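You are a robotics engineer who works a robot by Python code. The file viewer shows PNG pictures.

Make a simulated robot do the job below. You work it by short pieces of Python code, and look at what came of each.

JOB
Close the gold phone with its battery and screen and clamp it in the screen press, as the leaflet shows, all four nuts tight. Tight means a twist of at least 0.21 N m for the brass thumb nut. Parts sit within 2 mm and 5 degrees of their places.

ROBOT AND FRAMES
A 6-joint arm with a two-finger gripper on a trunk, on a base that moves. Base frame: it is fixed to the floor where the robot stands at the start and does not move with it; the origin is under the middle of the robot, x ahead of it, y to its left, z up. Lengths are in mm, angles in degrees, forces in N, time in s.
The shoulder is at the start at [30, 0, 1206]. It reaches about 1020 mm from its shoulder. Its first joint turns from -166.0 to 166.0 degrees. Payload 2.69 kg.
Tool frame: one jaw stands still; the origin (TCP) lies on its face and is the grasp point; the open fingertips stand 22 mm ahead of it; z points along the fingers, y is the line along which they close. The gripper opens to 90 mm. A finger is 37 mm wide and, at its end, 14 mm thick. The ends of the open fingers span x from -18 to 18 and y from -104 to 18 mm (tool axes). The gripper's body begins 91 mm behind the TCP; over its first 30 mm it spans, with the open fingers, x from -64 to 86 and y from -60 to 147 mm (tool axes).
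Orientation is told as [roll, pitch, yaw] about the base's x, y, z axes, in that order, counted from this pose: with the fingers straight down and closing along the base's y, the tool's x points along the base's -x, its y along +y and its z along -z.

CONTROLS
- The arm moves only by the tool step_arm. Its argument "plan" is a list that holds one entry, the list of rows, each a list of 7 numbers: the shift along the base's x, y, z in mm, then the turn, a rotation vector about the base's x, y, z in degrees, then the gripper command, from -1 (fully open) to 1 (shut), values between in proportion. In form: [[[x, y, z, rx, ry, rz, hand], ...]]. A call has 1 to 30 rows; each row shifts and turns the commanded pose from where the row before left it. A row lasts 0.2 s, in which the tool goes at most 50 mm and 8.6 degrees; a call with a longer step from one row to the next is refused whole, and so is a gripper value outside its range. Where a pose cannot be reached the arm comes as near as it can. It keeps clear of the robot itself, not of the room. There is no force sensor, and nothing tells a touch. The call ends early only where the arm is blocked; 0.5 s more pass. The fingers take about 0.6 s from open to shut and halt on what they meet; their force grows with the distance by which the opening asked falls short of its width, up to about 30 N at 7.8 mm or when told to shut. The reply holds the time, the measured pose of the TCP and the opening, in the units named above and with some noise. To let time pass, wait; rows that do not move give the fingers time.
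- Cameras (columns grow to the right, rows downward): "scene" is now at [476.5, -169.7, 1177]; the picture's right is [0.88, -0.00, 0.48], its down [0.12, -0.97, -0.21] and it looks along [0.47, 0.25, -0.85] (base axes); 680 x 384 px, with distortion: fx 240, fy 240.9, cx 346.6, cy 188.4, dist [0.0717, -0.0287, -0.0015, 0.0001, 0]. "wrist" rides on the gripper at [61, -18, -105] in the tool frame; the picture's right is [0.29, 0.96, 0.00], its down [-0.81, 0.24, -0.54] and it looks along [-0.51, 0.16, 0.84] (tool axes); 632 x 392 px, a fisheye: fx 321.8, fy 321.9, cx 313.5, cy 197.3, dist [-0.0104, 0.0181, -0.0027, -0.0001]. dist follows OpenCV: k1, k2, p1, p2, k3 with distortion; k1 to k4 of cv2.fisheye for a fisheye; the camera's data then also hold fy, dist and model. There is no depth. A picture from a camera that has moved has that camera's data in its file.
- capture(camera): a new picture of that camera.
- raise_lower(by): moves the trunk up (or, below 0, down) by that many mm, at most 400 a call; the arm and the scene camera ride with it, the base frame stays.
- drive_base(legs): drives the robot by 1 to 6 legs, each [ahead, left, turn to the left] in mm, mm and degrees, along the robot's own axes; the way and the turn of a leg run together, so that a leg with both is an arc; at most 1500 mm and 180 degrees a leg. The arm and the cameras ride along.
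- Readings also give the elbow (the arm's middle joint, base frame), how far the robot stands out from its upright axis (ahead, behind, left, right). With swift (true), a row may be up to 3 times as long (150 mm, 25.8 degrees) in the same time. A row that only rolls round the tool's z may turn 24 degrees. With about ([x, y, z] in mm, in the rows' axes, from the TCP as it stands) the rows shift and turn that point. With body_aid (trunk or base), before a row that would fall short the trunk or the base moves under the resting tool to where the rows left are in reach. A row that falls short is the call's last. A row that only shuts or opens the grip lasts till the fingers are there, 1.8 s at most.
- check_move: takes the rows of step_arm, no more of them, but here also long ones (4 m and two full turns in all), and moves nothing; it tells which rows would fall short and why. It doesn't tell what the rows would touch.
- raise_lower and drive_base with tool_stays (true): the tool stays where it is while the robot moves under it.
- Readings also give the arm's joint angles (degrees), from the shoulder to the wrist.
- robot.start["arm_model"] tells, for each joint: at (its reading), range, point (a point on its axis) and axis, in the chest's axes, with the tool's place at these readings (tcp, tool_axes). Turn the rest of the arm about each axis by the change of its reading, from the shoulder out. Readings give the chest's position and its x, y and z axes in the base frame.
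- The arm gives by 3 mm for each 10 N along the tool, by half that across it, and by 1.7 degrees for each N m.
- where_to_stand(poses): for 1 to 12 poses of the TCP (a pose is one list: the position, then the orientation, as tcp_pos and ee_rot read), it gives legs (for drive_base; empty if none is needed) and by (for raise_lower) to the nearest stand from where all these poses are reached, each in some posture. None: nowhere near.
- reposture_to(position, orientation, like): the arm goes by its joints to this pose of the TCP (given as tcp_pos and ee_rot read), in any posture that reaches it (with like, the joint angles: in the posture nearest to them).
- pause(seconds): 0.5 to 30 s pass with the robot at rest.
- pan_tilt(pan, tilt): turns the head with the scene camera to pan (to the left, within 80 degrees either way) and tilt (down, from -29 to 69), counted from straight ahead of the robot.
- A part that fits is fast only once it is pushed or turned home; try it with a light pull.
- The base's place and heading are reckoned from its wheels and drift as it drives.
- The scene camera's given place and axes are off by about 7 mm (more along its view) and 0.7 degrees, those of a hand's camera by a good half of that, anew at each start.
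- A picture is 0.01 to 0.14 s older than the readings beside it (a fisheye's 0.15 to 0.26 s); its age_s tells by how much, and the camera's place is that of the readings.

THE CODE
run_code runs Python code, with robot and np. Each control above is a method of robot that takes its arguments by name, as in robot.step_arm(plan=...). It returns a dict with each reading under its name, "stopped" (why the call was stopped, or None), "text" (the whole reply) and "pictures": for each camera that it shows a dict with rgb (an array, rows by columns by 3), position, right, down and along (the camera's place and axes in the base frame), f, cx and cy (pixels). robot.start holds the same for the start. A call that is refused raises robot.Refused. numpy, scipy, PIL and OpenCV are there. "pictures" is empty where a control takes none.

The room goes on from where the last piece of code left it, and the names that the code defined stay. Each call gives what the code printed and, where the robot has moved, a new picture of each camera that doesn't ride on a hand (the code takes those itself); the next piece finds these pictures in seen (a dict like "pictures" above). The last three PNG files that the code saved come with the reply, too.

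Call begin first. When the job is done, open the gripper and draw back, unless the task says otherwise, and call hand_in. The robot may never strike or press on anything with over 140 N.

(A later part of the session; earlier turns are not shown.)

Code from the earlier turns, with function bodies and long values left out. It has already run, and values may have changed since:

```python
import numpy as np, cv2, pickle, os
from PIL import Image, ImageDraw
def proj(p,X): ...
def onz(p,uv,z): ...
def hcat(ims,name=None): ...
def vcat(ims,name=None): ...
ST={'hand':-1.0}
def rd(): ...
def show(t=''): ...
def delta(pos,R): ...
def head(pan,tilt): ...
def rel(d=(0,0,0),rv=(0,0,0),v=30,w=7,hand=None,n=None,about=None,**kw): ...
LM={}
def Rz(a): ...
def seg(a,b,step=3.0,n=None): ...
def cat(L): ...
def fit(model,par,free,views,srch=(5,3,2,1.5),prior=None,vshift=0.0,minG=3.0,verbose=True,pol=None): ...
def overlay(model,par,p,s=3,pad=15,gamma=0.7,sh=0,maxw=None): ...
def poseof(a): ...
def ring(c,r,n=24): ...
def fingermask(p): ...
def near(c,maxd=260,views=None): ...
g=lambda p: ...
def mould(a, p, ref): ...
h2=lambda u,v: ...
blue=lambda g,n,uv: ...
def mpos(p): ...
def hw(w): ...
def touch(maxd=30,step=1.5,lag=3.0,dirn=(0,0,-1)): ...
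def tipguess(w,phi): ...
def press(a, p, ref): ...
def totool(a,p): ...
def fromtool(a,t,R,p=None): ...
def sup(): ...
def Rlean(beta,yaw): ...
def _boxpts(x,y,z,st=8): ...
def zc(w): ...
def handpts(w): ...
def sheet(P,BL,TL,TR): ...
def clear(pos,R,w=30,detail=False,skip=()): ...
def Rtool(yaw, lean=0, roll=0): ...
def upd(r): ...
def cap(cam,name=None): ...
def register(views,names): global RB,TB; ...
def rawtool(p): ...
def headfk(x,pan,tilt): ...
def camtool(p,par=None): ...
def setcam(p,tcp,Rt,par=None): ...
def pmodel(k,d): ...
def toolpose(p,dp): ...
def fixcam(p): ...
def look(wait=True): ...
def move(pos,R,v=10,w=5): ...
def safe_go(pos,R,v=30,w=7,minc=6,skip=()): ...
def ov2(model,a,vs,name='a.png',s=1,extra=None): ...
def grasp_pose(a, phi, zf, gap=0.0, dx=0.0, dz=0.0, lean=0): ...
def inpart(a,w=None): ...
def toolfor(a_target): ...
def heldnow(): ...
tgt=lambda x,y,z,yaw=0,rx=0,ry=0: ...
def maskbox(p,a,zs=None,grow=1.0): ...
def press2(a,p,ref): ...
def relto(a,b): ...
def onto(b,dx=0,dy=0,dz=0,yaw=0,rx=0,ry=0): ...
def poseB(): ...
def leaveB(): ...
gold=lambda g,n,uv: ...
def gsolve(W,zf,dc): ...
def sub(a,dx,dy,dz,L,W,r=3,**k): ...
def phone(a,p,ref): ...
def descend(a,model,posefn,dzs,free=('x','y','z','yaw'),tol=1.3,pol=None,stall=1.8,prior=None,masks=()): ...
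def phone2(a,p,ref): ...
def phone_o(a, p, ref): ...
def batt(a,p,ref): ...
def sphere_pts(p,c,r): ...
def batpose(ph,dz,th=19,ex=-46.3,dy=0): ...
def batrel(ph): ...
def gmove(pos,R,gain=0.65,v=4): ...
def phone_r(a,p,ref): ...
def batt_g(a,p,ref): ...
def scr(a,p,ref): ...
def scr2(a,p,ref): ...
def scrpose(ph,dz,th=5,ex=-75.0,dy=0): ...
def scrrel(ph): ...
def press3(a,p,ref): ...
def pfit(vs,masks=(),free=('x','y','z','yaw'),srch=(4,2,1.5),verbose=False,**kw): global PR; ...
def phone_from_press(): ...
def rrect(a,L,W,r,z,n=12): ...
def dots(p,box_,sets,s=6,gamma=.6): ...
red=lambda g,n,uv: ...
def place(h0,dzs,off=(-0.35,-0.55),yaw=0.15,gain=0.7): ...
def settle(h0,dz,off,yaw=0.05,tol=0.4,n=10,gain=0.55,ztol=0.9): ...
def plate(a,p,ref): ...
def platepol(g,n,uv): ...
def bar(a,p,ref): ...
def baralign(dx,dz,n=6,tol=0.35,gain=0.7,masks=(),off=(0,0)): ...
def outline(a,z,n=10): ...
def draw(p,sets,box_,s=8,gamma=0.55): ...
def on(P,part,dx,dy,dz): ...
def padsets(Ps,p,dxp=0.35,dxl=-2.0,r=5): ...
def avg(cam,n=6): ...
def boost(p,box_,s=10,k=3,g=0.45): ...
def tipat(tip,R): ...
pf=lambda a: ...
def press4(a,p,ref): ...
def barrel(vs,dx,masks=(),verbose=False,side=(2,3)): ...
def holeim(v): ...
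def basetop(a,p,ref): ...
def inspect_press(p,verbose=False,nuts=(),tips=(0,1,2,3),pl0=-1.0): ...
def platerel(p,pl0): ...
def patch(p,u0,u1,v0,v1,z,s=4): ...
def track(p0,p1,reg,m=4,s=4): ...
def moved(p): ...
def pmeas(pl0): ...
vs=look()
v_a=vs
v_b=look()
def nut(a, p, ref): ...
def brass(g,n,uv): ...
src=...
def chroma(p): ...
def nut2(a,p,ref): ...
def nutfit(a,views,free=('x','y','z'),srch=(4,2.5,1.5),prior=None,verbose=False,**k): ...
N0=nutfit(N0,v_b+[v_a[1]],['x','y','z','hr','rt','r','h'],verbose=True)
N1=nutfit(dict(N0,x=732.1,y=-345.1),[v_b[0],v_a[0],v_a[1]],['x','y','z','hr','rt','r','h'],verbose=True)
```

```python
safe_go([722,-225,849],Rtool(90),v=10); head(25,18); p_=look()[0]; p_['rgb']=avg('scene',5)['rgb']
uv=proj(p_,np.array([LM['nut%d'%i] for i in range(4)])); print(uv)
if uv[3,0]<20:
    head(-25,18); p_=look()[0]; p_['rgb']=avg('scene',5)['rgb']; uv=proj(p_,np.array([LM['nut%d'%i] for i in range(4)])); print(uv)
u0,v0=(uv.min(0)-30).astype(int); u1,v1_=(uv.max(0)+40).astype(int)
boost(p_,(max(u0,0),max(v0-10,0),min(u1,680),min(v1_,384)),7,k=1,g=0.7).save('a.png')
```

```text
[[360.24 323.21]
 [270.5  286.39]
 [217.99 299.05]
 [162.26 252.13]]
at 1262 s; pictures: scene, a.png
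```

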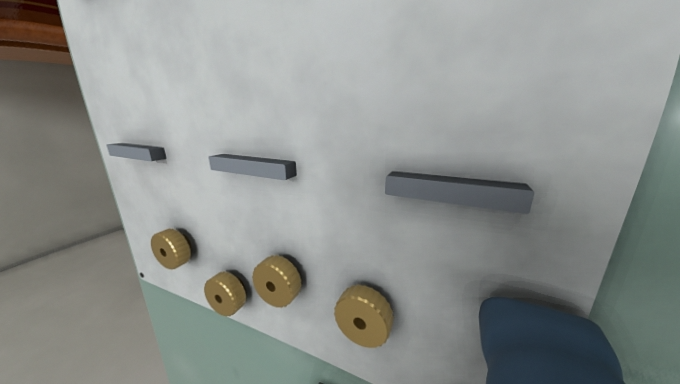

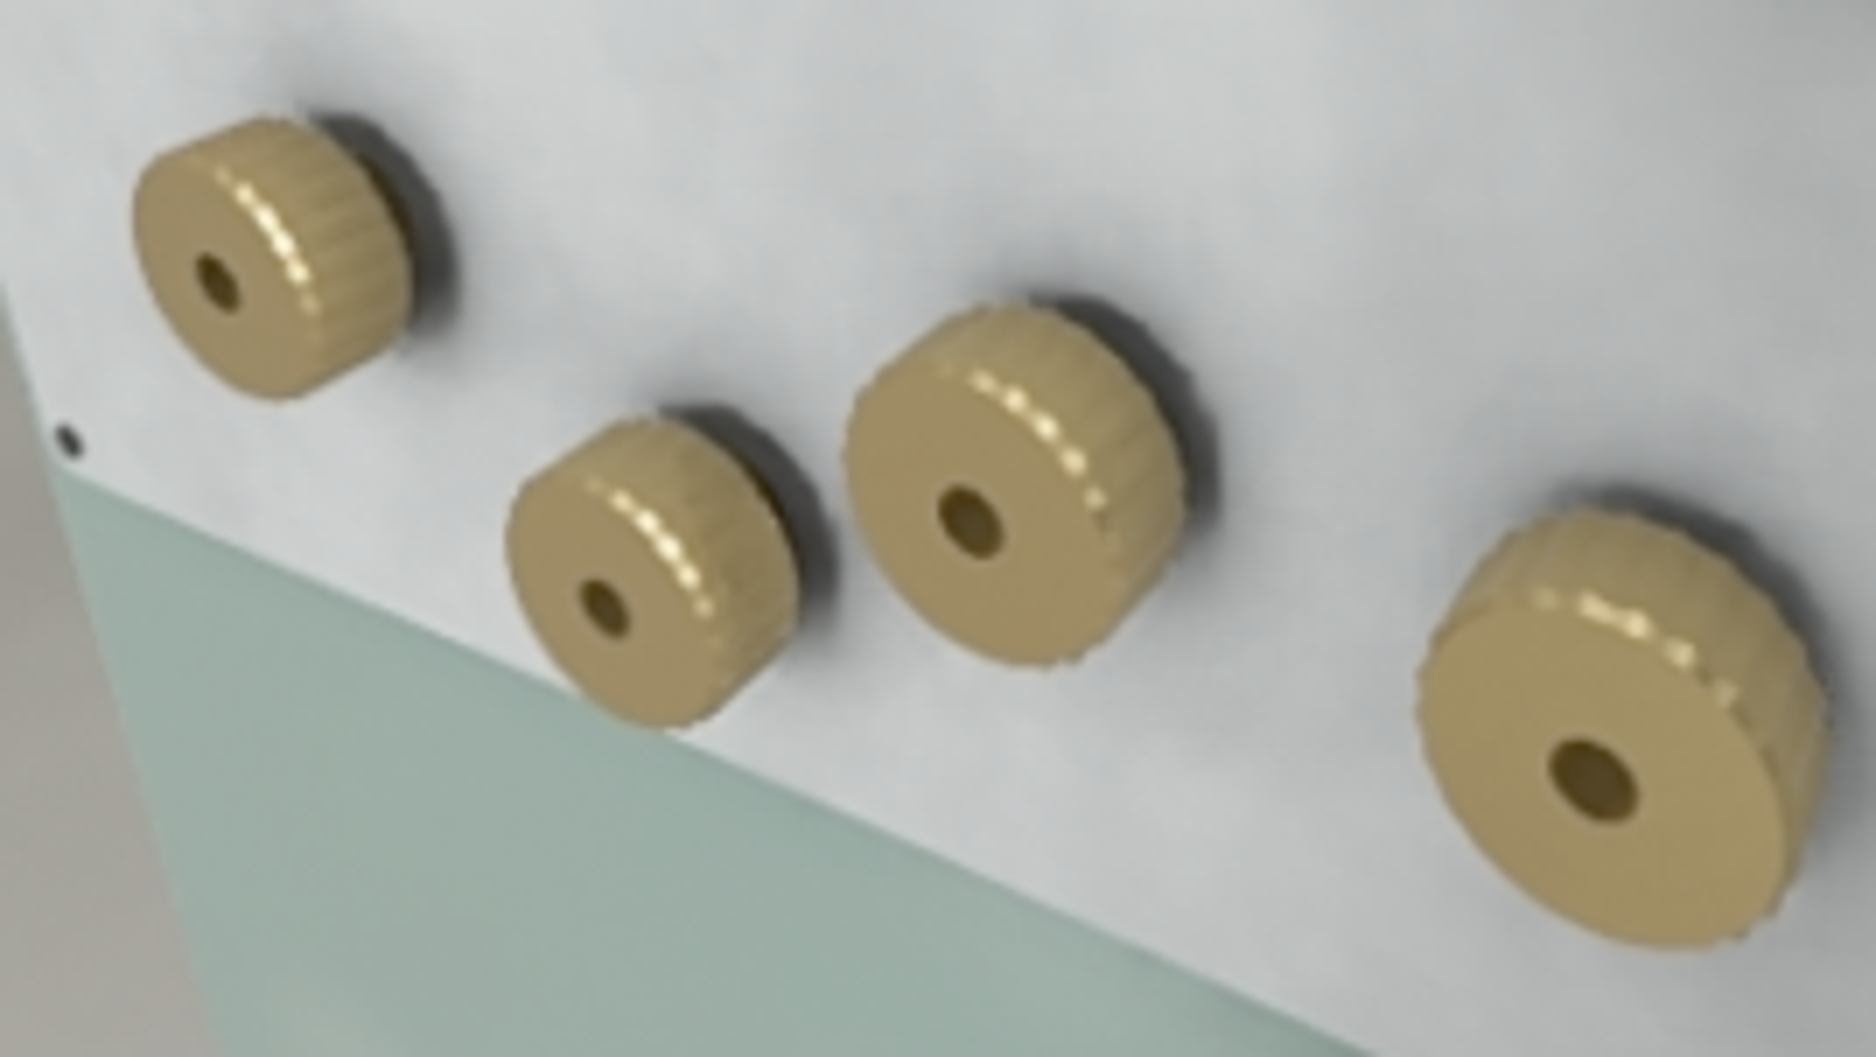

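```python
head(0,18)
STUD=dict(FL=(863.4,248.3),FR=(863.6,142.3),RL=(959.3,248.5),RR=(959.5,142.5))
NR=13.7
def nutpose(c,yaw,lean=0,roll=5,depth=13.6,gap=0.0,dx=0.0):
    # c: middle of the nut's top face; depth: fixed tip's middle below that face; the pad touches the top edge
    R=Rtool(yaw,lean,roll); Y=Rz(yaw)@[0,1,0]; X=Rz(yaw)@[1,0,0]
    k=(depth-1.0)/(-R[2,2]); return np.asarray(c,float)+Y*(NR+gap)+X*dx+[0,0,-1.0]-R@[0,0,22-k],R
def arcs(name,lean,roll,minc=5):
    ys=np.arange(-150,151,5); ok=[]
    for y in ys: ok.append(min(clear(*nutpose([*STUD[name],z],y,lean,roll),32)[0] for z in(888,894))>=minc)
    out=[]; s=None
    for y,o in zip(list(ys)+[999],ok+[False]):
        if o and s is None: s=y
        if not o and s is not None: out.append((int(s),int(last))); s=None
        last=y
    return out
for name,leans in (('FL',(0,)),('RL',(0,-5,5)),('FR',(0,-5,-8,-12)),('RR',(-5,0,4,8,12,16,20))):
    for lean in leans: print(name,lean,[ (roll,arcs(name,lean,roll)) for roll in (2,5)])
```

```text
FL 0 [(2, [(-150, 150)]), (5, [(-150, 150)])]
RL 0 [(2, [(-15, 125)]), (5, [(-20, 120)])]
RL -5 [(2, [(-20, 120)]), (5, [(-25, 115)])]
RL 5 [(2, [(-10, 135)]), (5, [(-10, 130)])]
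FR 0 [(2, [(-80, -60)]), (5, [(-80, -60)])]
FR -5 [(2, [(-95, -25)]), (5, [(-95, -35)])]
FR -8 [(2, [(-100, -20)]), (5, [(-100, -30)])]
FR -12 [(2, [(-110, -10)]), (5, [(-110, -20)])]
RR -5 [(2, []), (5, [])]
RR 0 [(2, []), (5, [])]
RR 4 [(2, [(85, 90)]), (5, [(80, 90)])]
RR 8 [(2, [(85, 95)]), (5, [(80, 95)])]
RR 12 [(2, [(85, 95)]), (5, [(75, 95)])]
RR 16 [(2, [(65, 65), (85, 100)]), (5, [(75, 100)])]
RR 20 [(2, [(70, 100)]), (5, [(80, 105)])]
at 1263 s; pictures: scene
```

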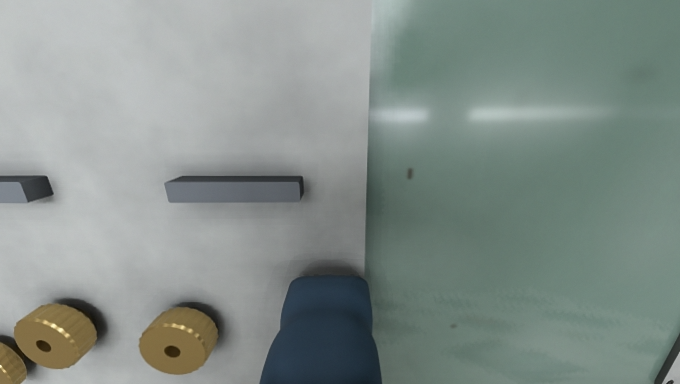

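```python
src='''
NUT=dict(yaw=0,rx=0,ry=0,hr=2.9,rt=13.3,r=13.8,h=12,use='ht')
def holefind(p,X,win=9):
    # dark hole in the brass top: centroid in pixels
    u,v=proj(p,np.asarray(X,float))[0]; g=p['rgb'].astype(np.float32).mean(2)
    for it in range(3):
        u0,v0=int(round(u)),int(round(v)); S=g[max(v0-win,0):v0+win+1,max(u0-win,0):u0+win+1]; yy,xx=np.mgrid[max(v0-win,0):v0+win+1,max(u0-win,0):u0+win+1]
        yy,xx=yy[:S.shape[0],:S.shape[1]],xx[:S.shape[0],:S.shape[1]]
        hi=np.percentile(S,80); lo=np.percentile(S,3); W=np.clip((hi-S)/(hi-lo+1e-6)*2.5-0.75,0,1)*((xx-u)**2+(yy-v)**2<(win+.5)**2)
        u,v=(W*xx).sum()/W.sum(),(W*yy).sum()/W.sum()
    return np.array([u,v])
def nutxy(p,c,win=11):
    return onz(p,holefind(p,c,win),c[2]).ravel()
def picknut(c,yaw=90,lean=0,roll=5,depth=13.6,dx=0.0,gap=1.5):
    c=np.array(c,float); rel(hand=hw(38),n=2)
    pos,R=nutpose(c,yaw,lean,roll,depth,gap,dx); safe_go(pos+[0,0,45],R,v=20)
    for dz in(25,16,15,6,1.5,0):
        vs=look(); c[:2]=nutxy(vs[1],c)[:2]
        pos,R=nutpose(c,yaw,lean,roll,depth,gap,dx); gmove(pos+[0,0,dz],R,gain=0.9,v=8 if dz>10 else 4)
    vs=look(); c[:2]=nutxy(vs[1],c)[:2]; pos,R=nutpose(c,yaw,lean,roll,depth,gap,dx); print('nut',c.round(1),'err',(ST['pos']-pos).round(1))
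    return c,vs
'''
open('/workdir/runs/start0/lib13.py','a').write(src); exec(src)
safe_go([722,-240,885],Rtool(90),v=12)
c0,vs=picknut([735.3,-290.8,838.3])
hcat([draw(p,[(ring(c0,2.9)[0],(0,255,0)),(ring(c0,13.5)[0],(0,255,0))],b,s=3,gamma=0.8) for p,b in zip(vs,((220,230,440,384),(180,40,400,240)))],'a.png')
```

```text
nut [ 735.2 -290.3  838.3] err [ 0.4 -0.2 -0.4]
at 1273 s; pictures: scene, a.png
```

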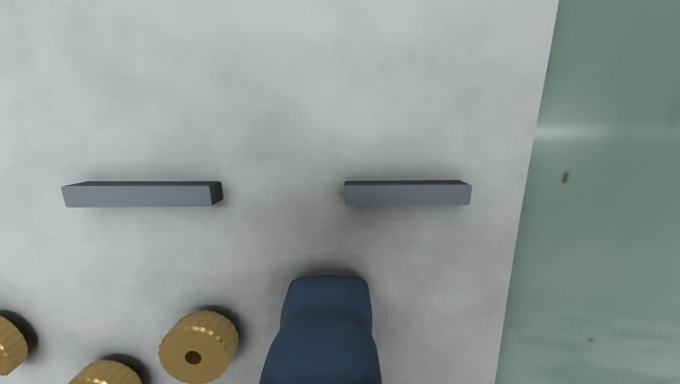

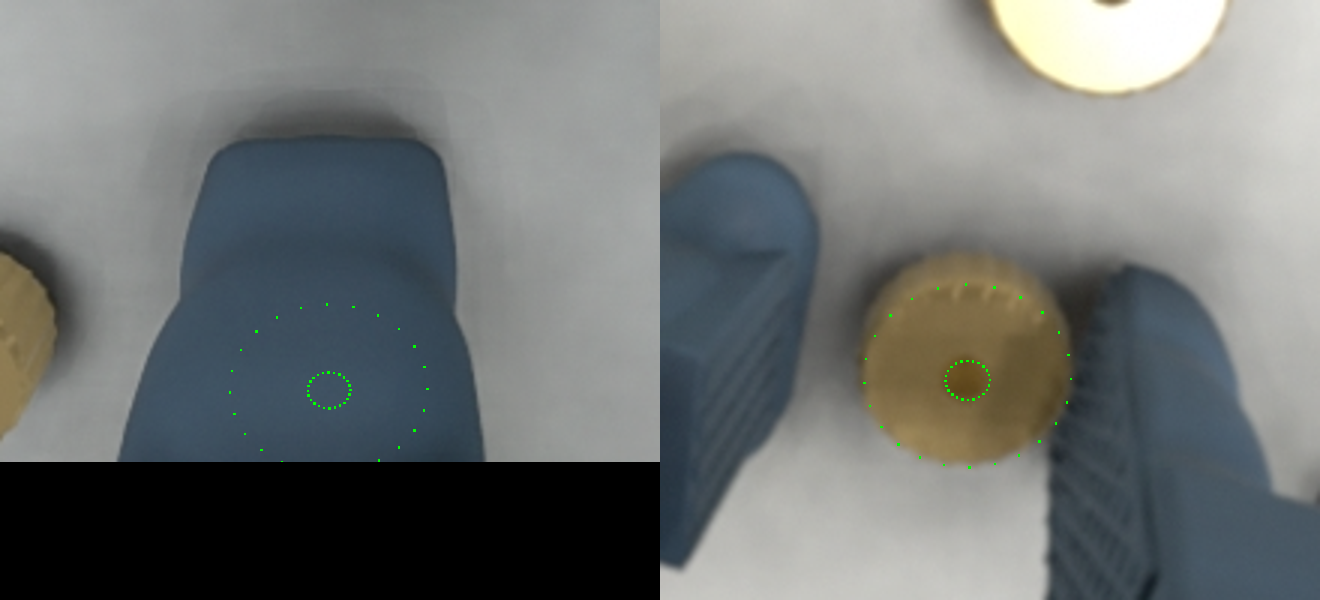

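```python
rel(hand=hw(30),n=3); show(); rel(hand=hw(26),n=3); show(); rel(hand=hw(22),n=4); show()
va=look()
rel([0,0,10],v=3); rel([0,0,25],v=10); vs=look(); show()
def wcrop(p,s=5,b=(215,95,355,215),g=0.8,sets=()): return draw(p,sets,b,s=s,gamma=g)
hcat([wcrop(va[1]),wcrop(vs[1])],'a.png')
```

```text
pos [ 720.84 -289.7   846.39] rpy [ 4.8  -0.1  89.88] w 29.3 q [35.5, 40.6, 0.0, 97.6, -3.9, 45.7, -122.7] t 1274.3
 pos [ 720.76 -289.59  845.79] rpy [ 5.   -0.2  89.98] w 27.6 q [35.5, 40.6, 0.0, 97.5, -3.9, 45.7, -122.8] t 1275.1
 pos [ 720.57 -290.06  846.49] rpy [ 5.    0.2  89.98] w 27.2 q [35.4, 40.5, 0.0, 97.6, -4.4, 45.7, -122.2] t 1276.3
 pos [ 721.33 -290.5   881.28] rpy [ 5.    0.2  89.98] w 27.2 q [35.4, 37.4, 0.0, 97.0, -4.2, 49.4, -122.6] t 1279.0
at 1279 s; pictures: scene, a.png
```

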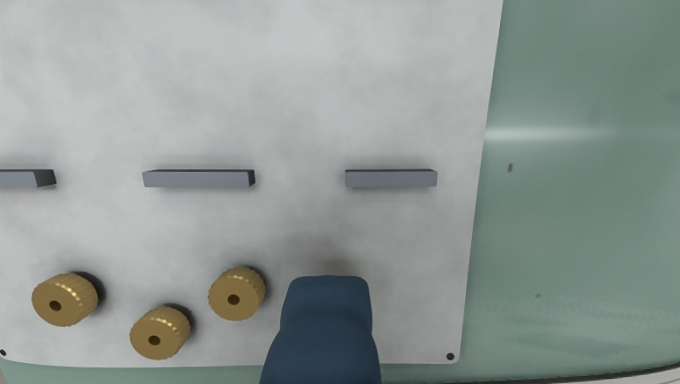

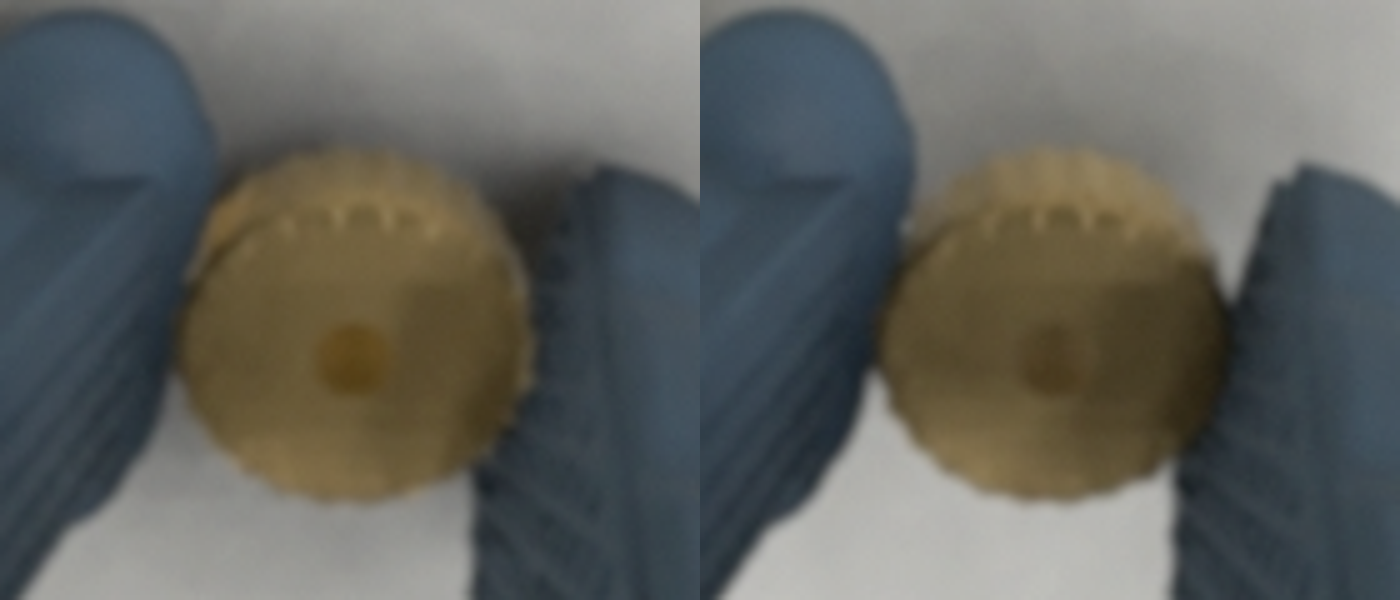

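```python
NUT=dict(NUT,rt=13.6,r=14); NR=13.9
def nutin(p,c,free=('x','y')):
    q=dict(p); q['mask']=np.zeros_like(p['mask'])
    a=nutfit(dict(NUT,x=c[0],y=c[1],z=c[2],use='hts'),[q],free,srch=(4,2.5,1.5),verbose=True); return a
n0=nutin(va[1],c0); print(nutxy(va[1],[n0['x'],n0['y'],n0['z']]))
NT=va[1]['Rt'].T@(np.array([n0['x'],n0['y'],n0['z']])-va[1]['tcp']); NAX=va[1]['Rt'].T@[0,0,1.]; print(NT,NAX)
im0=wcrop(va[1],sets=[(nut(n0,va[1],n0)[0],(0,255,0))])
def nutat(c,R): return np.asarray(c,float)-R@NT
cFL=np.array([863.25,248.25,877.9])   # stud tip
safe_go([700,-250,925],Rtool(90,0,5),v=20); safe_go([690,-50,935],Rtool(90,0,5)); safe_go([730,240,935],Rtool(90,0,5))
R=Rtool(90,0,5); X=Rz(90)@[-1,0,0]
safe_go(nutat(cFL+[0,0,15.3+15]-X*20,R),R,v=20); move(nutat(cFL+[0,0,15.3+3]-X*20,R),R,v=5)
vs=look(); show()
hcat([im0,wcrop(vs[1],b=(225,60,365,200),sets=[(ring(cFL,2)[0],(0,255,0))])],'a.png')
```

```text
{'x': 733.52, 'y': -290.84} n [45, 20] med 0.72 in 0.49 
[ 732.21 -290.39  838.3 ]
[  0.24 -13.32   6.92] [ 0.    0.09 -1.  ]
 pos [851.05 268.12 903.15] rpy [ 5.   -0.3  89.98] w 27.2 q [-20.3, 43.1, 0.0, 81.8, 2.3, 59.5, -70.9] t 1288.5
at 1289 s; pictures: scene, a.png
```

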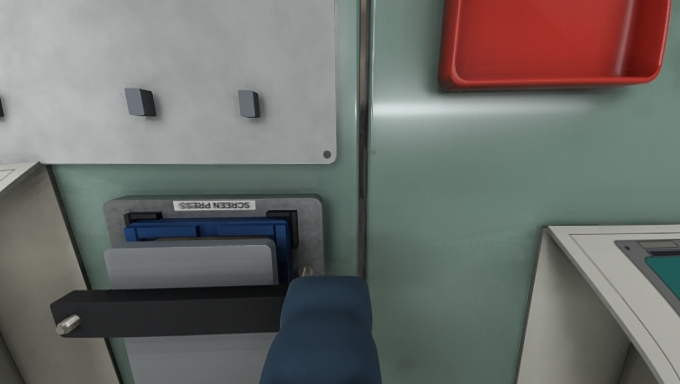

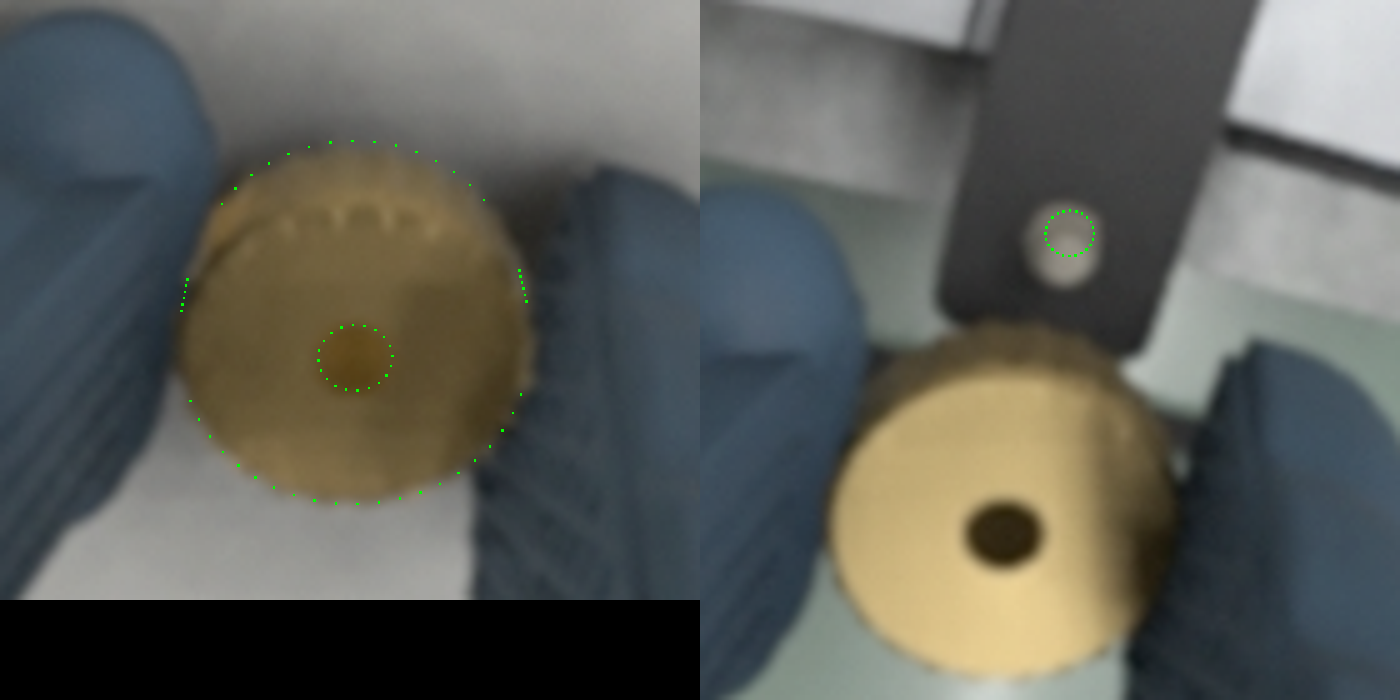

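```python
src='''
def avgview(p,n=4):
    q=dict(p); q['rgb']=avg(p['cam'],n)['rgb']; q.pop('fl',None); return q
def studsil(a,p,ref):
    c=np.array([a['x'],a['y'],a['z']]); cam=p['position']-np.array([ref['x'],ref['y'],ref['z']]); d=cam[:2]/np.linalg.norm(cam[:2]); U=ring([0,0,0],1,32)[0][:,:2]@d
    X,T=ring(c+[0,0,-0.9],a['r'],32); m=U<-0.05; X2,T2=ring(c+[0,0,-5.1],a['r'],32); m2=U>0.05
    return cat([(X[m],T[m]),(X2[m2],T2[m2])])
def studfind(p,c,verbose=False):
    q=dict(p); q['mask']=np.zeros_like(p['mask']); q['fl']=np.repeat(np.log(p['rgb'].astype(np.float32).mean(2)+5)[...,None]*80,3,2)
    u,v=proj(p,np.asarray(c,float)+[0,0,-2])[0]; g=p['rgb'].astype(np.float32).mean(2); u0,v0=int(u),int(v); w=15
    S=cv2.GaussianBlur(g,(0,0),3)-cv2.GaussianBlur(g,(0,0),6); S=S[v0-8:v0+9,u0-8:u0+9]; j,i=np.unravel_index(S.argmax(),S.shape)
    X=onz(p,np.array([u0-8+i,v0-8+j],float),c[2]-1.5).ravel()
    a=fit(studsil,dict(x=X[0],y=X[1],z=c[2],r=2.9),['x','y','r'],[q],srch=(4,3,2),prior=dict(r=0.1),minG=1.5,verbose=verbose)
    return a
def gto(pos,R,tol=0.35,n=4,gain=0.7):
    for i in range(n):
        vs=look(); d,rv=delta(pos,R)
        if np.abs(d).max()<tol and np.linalg.norm(rv)<0.5: return vs
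        rel(d*(gain if np.abs(d).max()<3 else 1),rv*0.7,v=5)
    return look()
'''
open('/workdir/runs/start0/lib13.py','a').write(src); exec(src)
n1=nutin(avgview(vs[1]),ST['pos']+ST['R']@NT); NT=vs[1]['Rt'].T@(np.array([n1['x'],n1['y'],n1['z']])-vs[1]['tcp']); print(NT)
obs=[]; ims=[]
for yaw in (90,0,-90):
    R=Rtool(yaw,0,5); X=Rz(yaw)@[-1,0,0]
    if yaw!=90:
        rel([0,0,12],v=6); safe_go(nutat(cFL+[0,0,15.3+15]-X*20,R),R,v=20); move(nutat(cFL+[0,0,15.3+3]-X*20,R),R,v=5)
    p=avgview(look()[1]); s=studfind(p,cFL,True); obs.append((yaw,np.array([s['x'],s['y']])))
    ims.append(wcrop(p,b=(265,75,335,145),s=7,sets=[(studsil(s,p,s)[0],(0,255,0))]))
hcat(ims,'a.png')
Aa=np.concatenate([np.c_[np.eye(2),Rz(y)[:2,:2]] for y,_ in obs]); bb=np.concatenate([o for _,o in obs]); sol=np.linalg.lstsq(Aa,bb,rcond=None)[0]; print(sol.round(2),(Aa@sol-bb).round(2))
```

```text
{'x': 863.84, 'y': 268.15} n [44, 20] med 0.29 in 0.91 
[  0.   -13.44   6.91]
{'x': 862.96, 'y': 250.01, 'r': 3.01} n [30] med 0.18 in 0.97 
{'x': 863.12, 'y': 248.9, 'r': 3.01} n [30] med 0.24 in 0.97 
{'x': 862.3, 'y': 248.64, 'r': 3.04} n [30] med 0.23 in 0.73 
[862.58 249.3    0.64  -0.35] [-0.03 -0.07  0.1   0.05 -0.07  0.03]
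at 1299 s; pictures: scene, a.png
```

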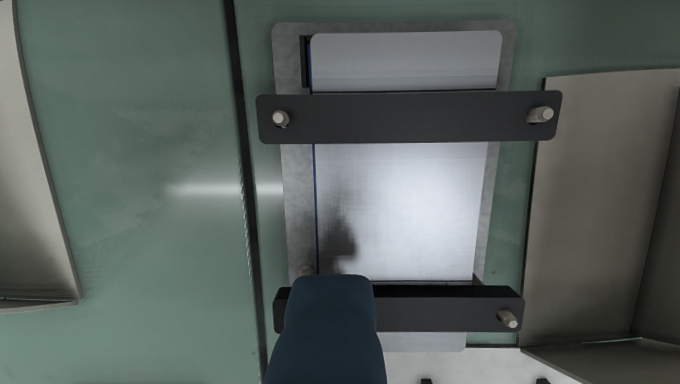

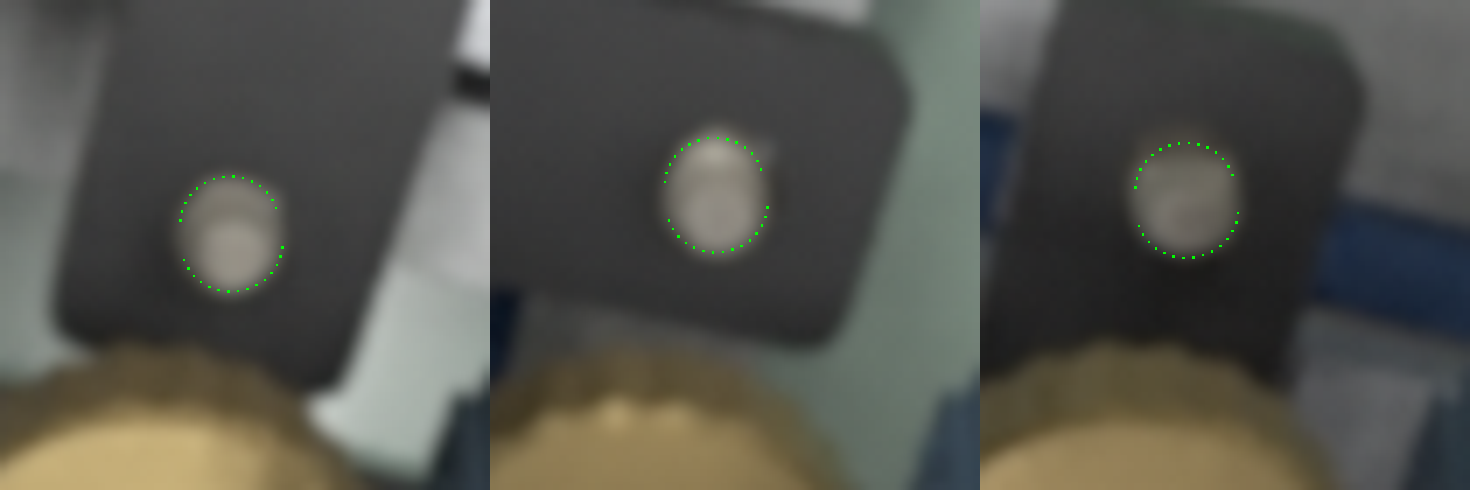

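```python
WB=np.array([0.64,-0.35,0])   # wrist bias at yaw 0, world axes
cFL=np.array([862.58,249.3,877.9])
NT=NT-Rtool(0,0,5).T@WB; print(NT)
def nutnow(): return ST['pos']+ST['R']@NT
rel([0,0,12],v=6); R=Rtool(0,0,5); safe_go(nutat(cFL+[0,0,15.3+15],R),R); R=Rtool(125,0,5); safe_go(nutat(cFL+[0,0,15.3+15],R),R)
move(nutat(cFL+[0,0,15.3+3],R),R,v=5); vs=gto(nutat(cFL+[0,0,15.3+2.5],R),R,n=6); print((nutnow()-cFL-[0,0,15.3]).round(2),ST['rpy'])
ims=[wcrop(vs[1],s=3)]
for i in range(5):
    rel([0,0,-1.2],n=1); vs=look(); print(i,(nutnow()-cFL-[0,0,15.3]).round(2),ST['w'],holefind(vs[1],nutnow(),10).round(1)); ims.append(wcrop(vs[1],s=3))
vcat([hcat(ims[:3]),hcat(ims[3:])],'a.png')
```

```text
[  0.64 -13.1    6.94]
[0.28 0.02 2.32] [  5.     0.   125.18]
0 [0.34 0.45 2.16] 27.2 [285.8 166.3]
1 [ 0.24 -0.55  0.41] 27.2 [285.8 166.3]
2 [ 0.56 -0.34 -0.26] 27.2 [285.9 166.3]
3 [ 0.73  0.22 -1.12] 27.2 [285.9 166.4]
4 [-0.18  0.1  -3.16] 27.2 [285.9 166.1]
at 1317 s; pictures: scene, a.png
```

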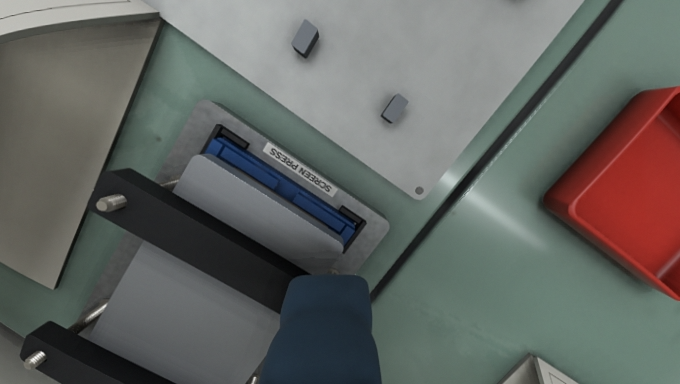

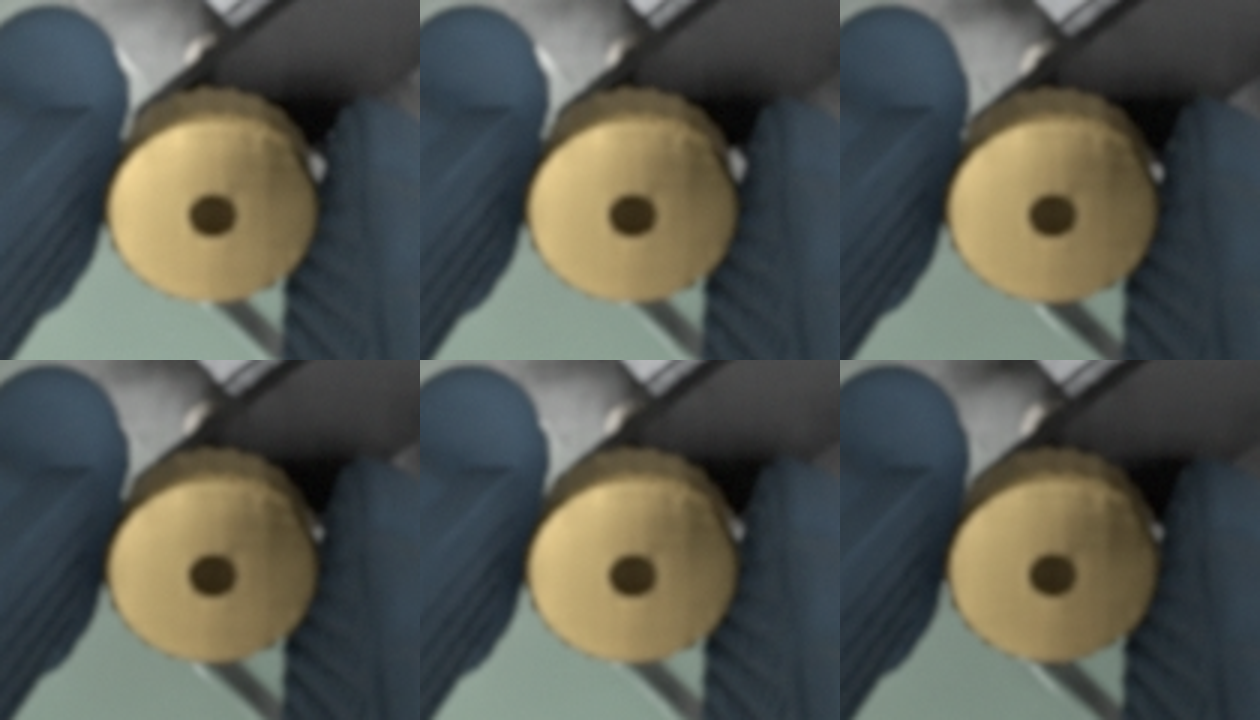

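```python
for i in range(2):
    rel([0,0,-1.0],n=1); vs=look(); print(i,(nutnow()-cFL-[0,0,15.3]).round(2),ST['w'],holefind(vs[1],nutnow(),10).round(1),ST['rpy'])
hcat([wcrop(vs[1],s=5)],'a.png')
```

```text
0 [-0.07  0.09 -3.04] 27.2 [285.9 166.2] [  5.     0.   125.18]
1 [-0.16  0.03 -3.21] 27.2 [286.  166.1] [  5.     0.   125.18]
at 1318 s; pictures: scene, a.png
```

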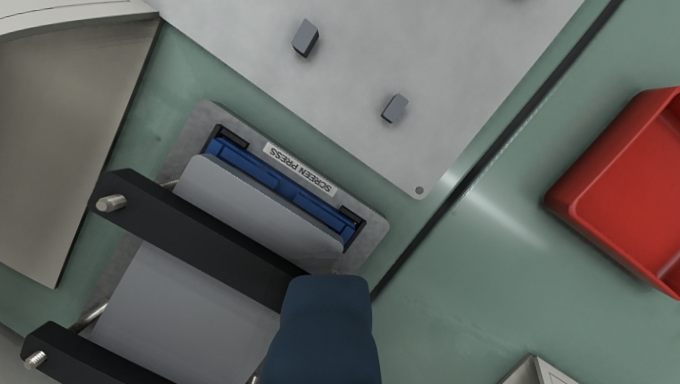

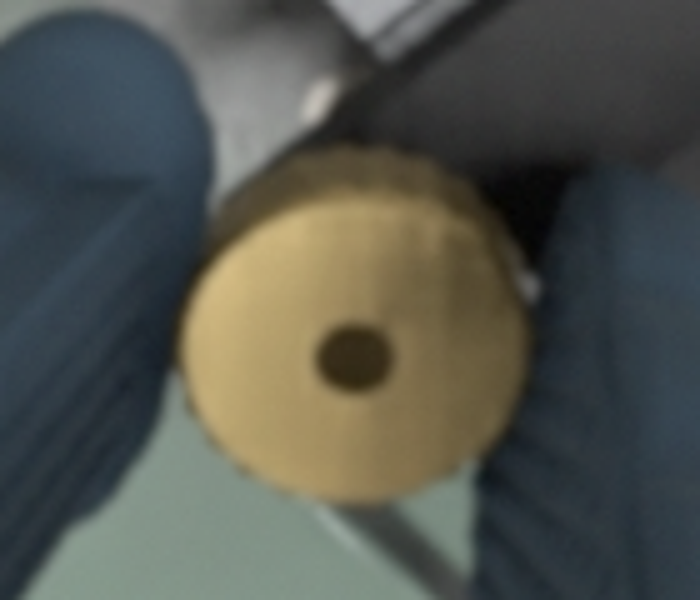

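```python
rel([0,0,1.0],n=1)
ims=[]; 
for i in range(5):
    rel([0,0,-0.14],[0,0,-50],w=8,about=ST['R']@NT); vs=look()
    print(i,(nutnow()-cFL-[0,0,15.3]).round(2),ST['w'],holefind(vs[1],nutnow(),10).round(1),ST['rpy']); ims.append(wcrop(vs[1],s=3))
vcat([hcat(ims[:3]),hcat(ims[3:])],'a.png')
```

```text
0 [ 0.28  0.34 -3.33] 27.2 [286.8 166. ] [ 4.9   0.1  75.18]
1 [ 0.35 -0.06 -3.53] 27.2 [285.7 166.6] [ 4.7  -0.1  24.98]
2 [-0.22  0.29 -3.51] 26.9 [285.6 167.5] [  4.8   -0.1  -25.02]
3 [ 0.19  0.19 -3.7 ] 26.9 [285.4 167.8] [  4.6   -0.2  -74.82]
4 [ 0.07  0.01 -4.03] 26.6 [286.1 166.8] [   4.7     0.   -124.72]
at 1329 s; pictures: scene, a.png
```

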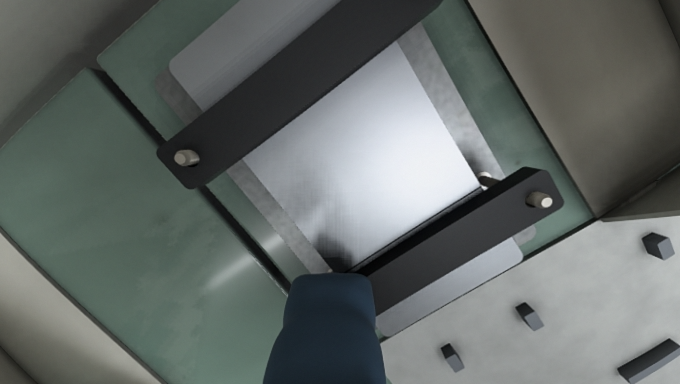

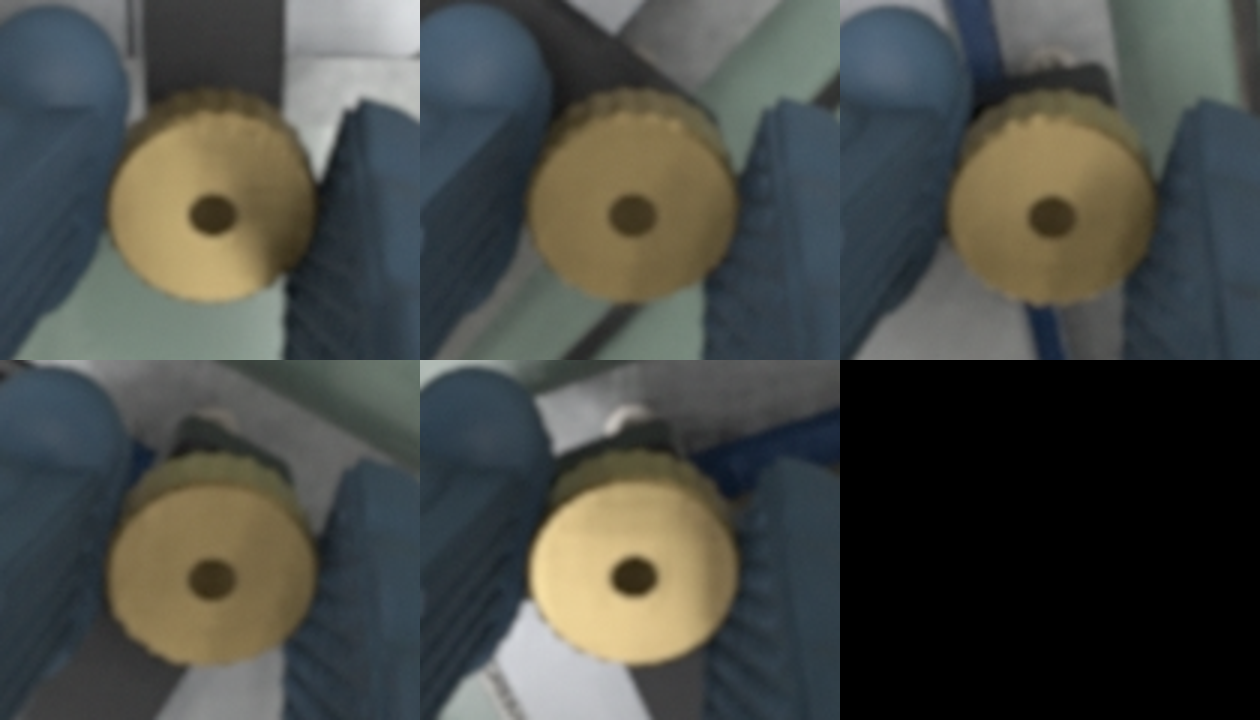

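```python
rel([0,0,3.5],n=2); vs=look(); print('pull',(nutnow()-cFL-[0,0,15.3]).round(2),ST['w'],holefind(vs[1],nutnow(),10).round(1))
rel([0,0,-2.0],n=2); vs=look(); print('back',(nutnow()-cFL-[0,0,15.3]).round(2))
rel(hand=hw(35),n=3); vs=look(); print('open',(nutnow()-cFL-[0,0,15.3]).round(2),ST['w'],holefind(vs[1],nutnow(),10).round(1))
wcrop(vs[1],s=5).save('a.png')
```

```text
pull [-0.18  0.05 -3.77] 26.6 [286.1 166.8]
back [ 0.08  0.14 -3.95]
open [ 0.17 -0.02 -2.91] 34.9 [285.1 165.6]
at 1333 s; pictures: scene, a.png
```

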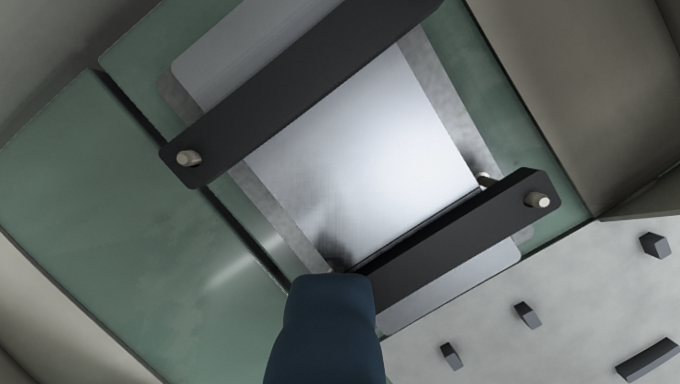

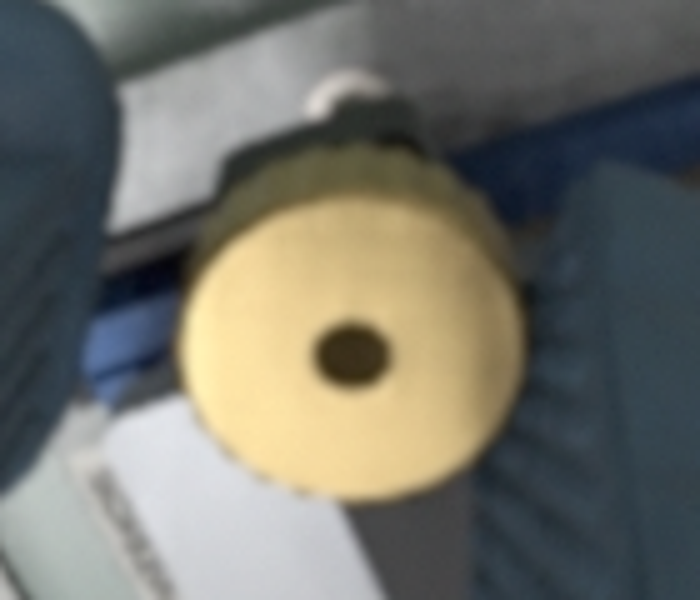

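```python
def yawnow(): return ST['rpy'][2]
def leave(up=32):
    rel(Rz(yawnow())@[0,2.5,0.5],n=1); rel([0,0,up],v=8)
leave(40); safe_go([850,250,940],Rtool(0)); safe_go([730,220,935],Rtool(45)); safe_go([690,-100,925],Rtool(90)); safe_go([715,-330,900],Rtool(90))
p=look()[1]; q=dict(p); 
# moving fingertip: where the dome's centre lies in the tool frame
c1,vs=picknut([732.6,-344.6,838.3],gap=1.3)
rel(hand=hw(30),n=3); rel(hand=hw(26),n=3); rel(hand=hw(22),n=4); show()
va=look(); pa=avgview(va[1]); rel([0,0,10],v=3); rel([0,0,25],v=10); vs=look(); show()
n0=nutin(pa,c1-[1.5,0,0]); NT0=pa['Rt'].T@(np.array([n0['x'],n0['y'],n0['z']])-pa['tcp']); print(NT0)
hcat([wcrop(pa,sets=[(nut(n0,pa,n0)[0],(0,255,0))]),wcrop(vs[1])],'a.png')
```

```text
nut [ 732.4 -344.2  838.3] err [ 1.4 -0.5  0.1]
 pos [ 718.47 -344.27  847.69] rpy [ 4.9   0.2  89.88] w 27.0 q [39.7, 43.9, 0.0, 90.7, -4.4, 49.0, -126.6] t 1357.5
 pos [ 717.94 -344.83  880.13] rpy [ 4.9   0.2  89.88] w 27.0 q [39.8, 40.9, 0.0, 90.2, -4.2, 52.4, -127.0] t 1360.2
{'x': 731.59, 'y': -343.87} n [45, 19] med 0.68 in 0.50 
[ -0.5  -13.23   7.61]
at 1360 s; pictures: scene, a.png
```

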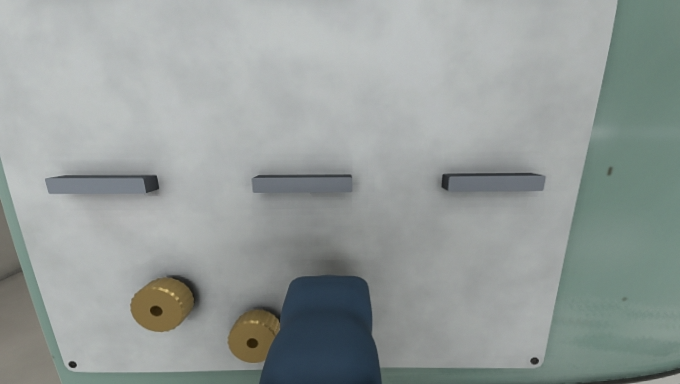

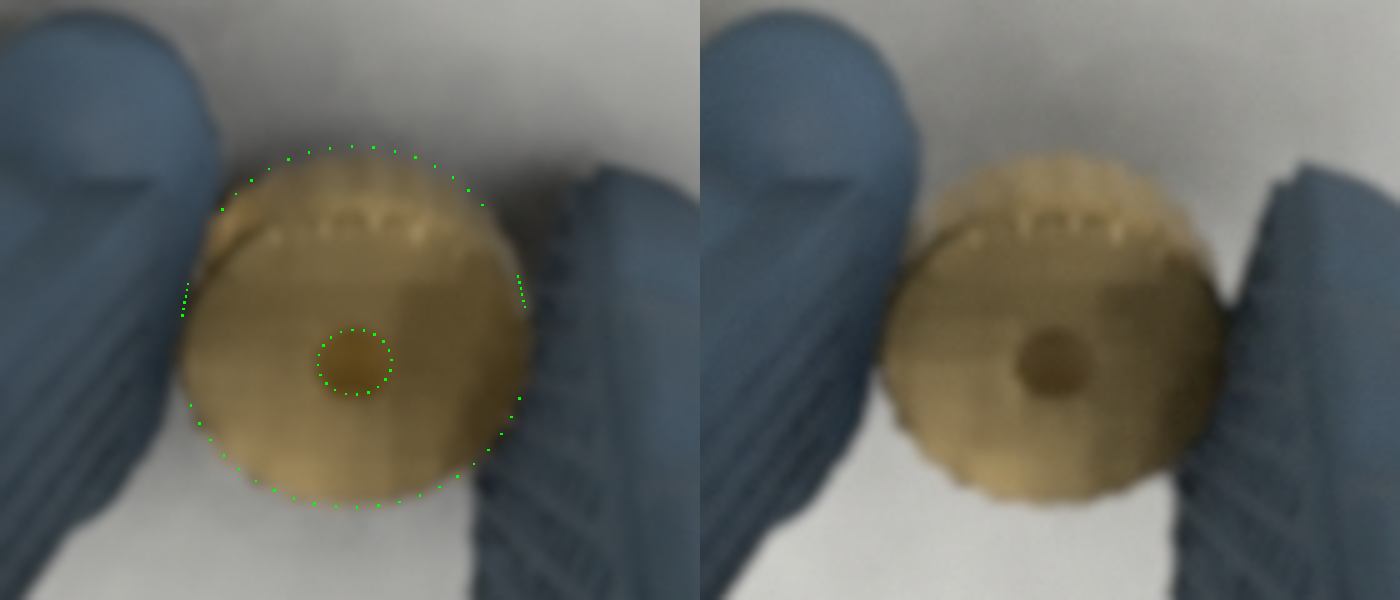

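```python
src='''
def sight(c,yaw,lean=0,roll=5,off=20):
    # stud tip as the wrist camera sees it (bias removed), and the nut in the grip
    global NT
    R=Rtool(yaw,lean,roll); X=Rz(yaw)@[-1,0,0]
    safe_go(nutat(c+[0,0,15.3+15]-X*off,R),R,v=20,minc=4); safe_go(nutat(c+[0,0,15.3+3]-X*off,R),R,v=5,minc=4)
    S=[]; T=[]
    for i in range(2):
        p=avgview(look()[1],3); s=studfind(p,c,True); S.append([s['x'],s['y'],c[2]])
        n=nutin(p,ST['pos']+ST['R']@NT); T.append(p['Rt'].T@(np.array([n['x'],n['y'],n['z']])-p['tcp']))
    b=Rz(yaw)@WB; NT=np.mean(T,0)-R.T@b; cs=np.mean(S,0)-b
    print('stud',cs.round(2),'NT',NT.round(2))
    return cs,wcrop(p,b=(225,60,365,215),sets=[(studsil(s,p,s)[0],(0,255,0)),(nut(n,p,n)[0],(0,255,0))])
def nerr(c): return (nutnow()-c-[0,0,15.3]).round(2)
def seatnut(c,yaw,lean=0,roll=5):
    R=Rtool(yaw,lean,roll); safe_go(nutat(c+[0,0,15.3+5],R),R,v=6,minc=4); vs=gto(nutat(c+[0,0,15.3+2.0],R),R,n=6); e0=nerr(c); print(e0,ST['rpy']); cmd=e0[2]
    for i in range(7):
        rel([0,0,-1.1],n=1); cmd-=1.1; vs=look(); e=nerr(c); print(i,round(cmd,1),e,ST['w'],holefind(vs[1],nutnow(),10).round(1))
        if e[2]-cmd>1.6: break
    return vs,e,cmd
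'''
open('/workdir/runs/start0/lib13.py','a').write(src); exec(src)
NT=NT0
safe_go([700,-280,925],Rtool(90,0,5),v=20); safe_go([690,-50,935],Rtool(90,0,5)); safe_go([730,255,940],Rtool(90,0,5)); safe_go([930,268,935],Rtool(90,0,5))
cRL,im=sight(np.array([958.6,249.5,877.9]),90); im.save('a.png')
```

```text
{'x': 959.09, 'y': 249.93, 'r': 3.1} n [30] med 0.27 in 0.87 
{'x': 960.57, 'y': 267.72} n [45, 20] med 0.37 in 0.75 
{'x': 959.08, 'y': 250.03, 'r': 3.06} n [30] med 0.24 in 0.87 
{'x': 960.53, 'y': 267.71} n [44, 20] med 0.37 in 0.73 
stud [958.73 249.34 877.9 ] NT [ -0.07 -12.91   7.64]
at 1372 s; pictures: scene, a.png
```

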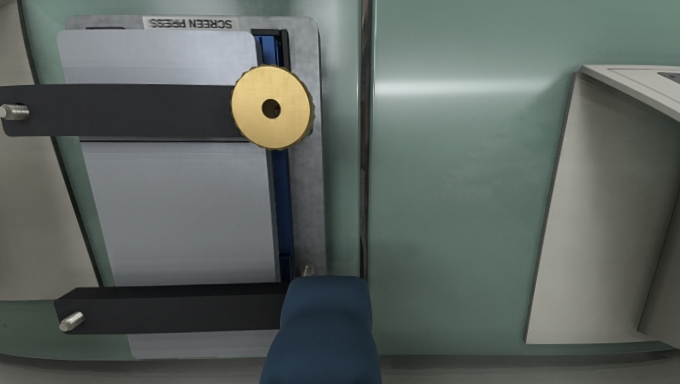

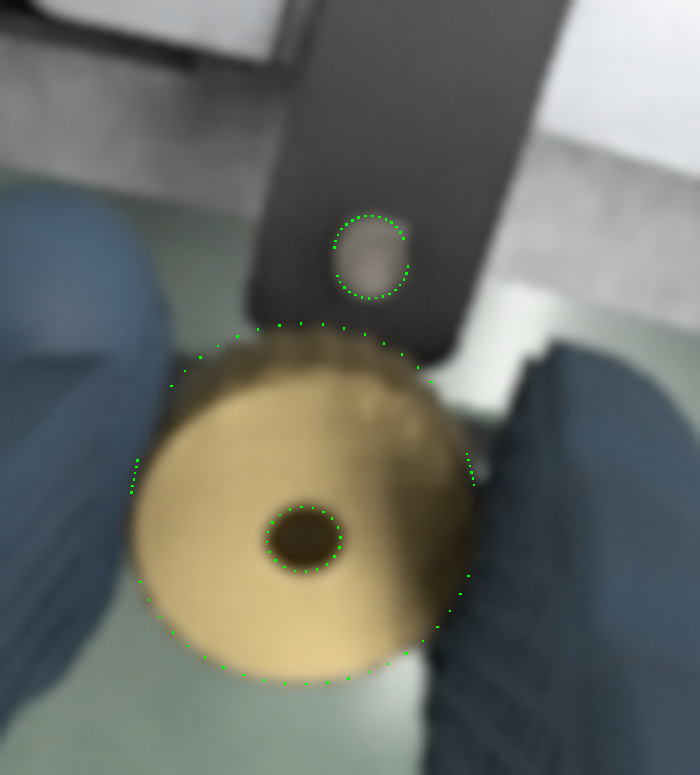

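```python
for y in (115,100,60,20,0,-12): print(y,clear(nutat(cRL+[0,0,12],Rtool(y,0,5)),Rtool(y,0,5),35))
vs,e,cmd=seatnut(cRL,112)
wcrop(vs[1]).save('a.png')
```

```text
115 (np.float64(10.9), ('cam', 'wall'))
100 (np.float64(22.3), ('body', 'wall'))
60 (np.float64(20.9), ('body', 'wall'))
20 (np.float64(28.4), ('wrist', 'wall'))
0 (np.float64(31.3), ('wrist', 'wall'))
-12 (np.float64(22.2), ('head', 'wall'))
[-0.1   0.31  1.84] [  5.3   -0.1  112.18]
0 0.7 [ 0.31 -0.3   0.64] 27.0 [285.5 167.2]
1 -0.4 [ 0.57  0.67 -0.36] 27.0 [285.5 167.2]
2 -1.5 [ 1.1   0.35 -0.81] 27.0 [285.6 167.2]
3 -2.6 [ 0.16  0.55 -3.04] 26.4 [285.6 167.6]
4 -3.7 [ 0.29  0.05 -3.04] 26.4 [285.6 167.6]
5 -4.8 [ 0.32  0.1  -3.06] 26.4 [285.7 167.6]
at 1379 s; pictures: scene, a.png
```

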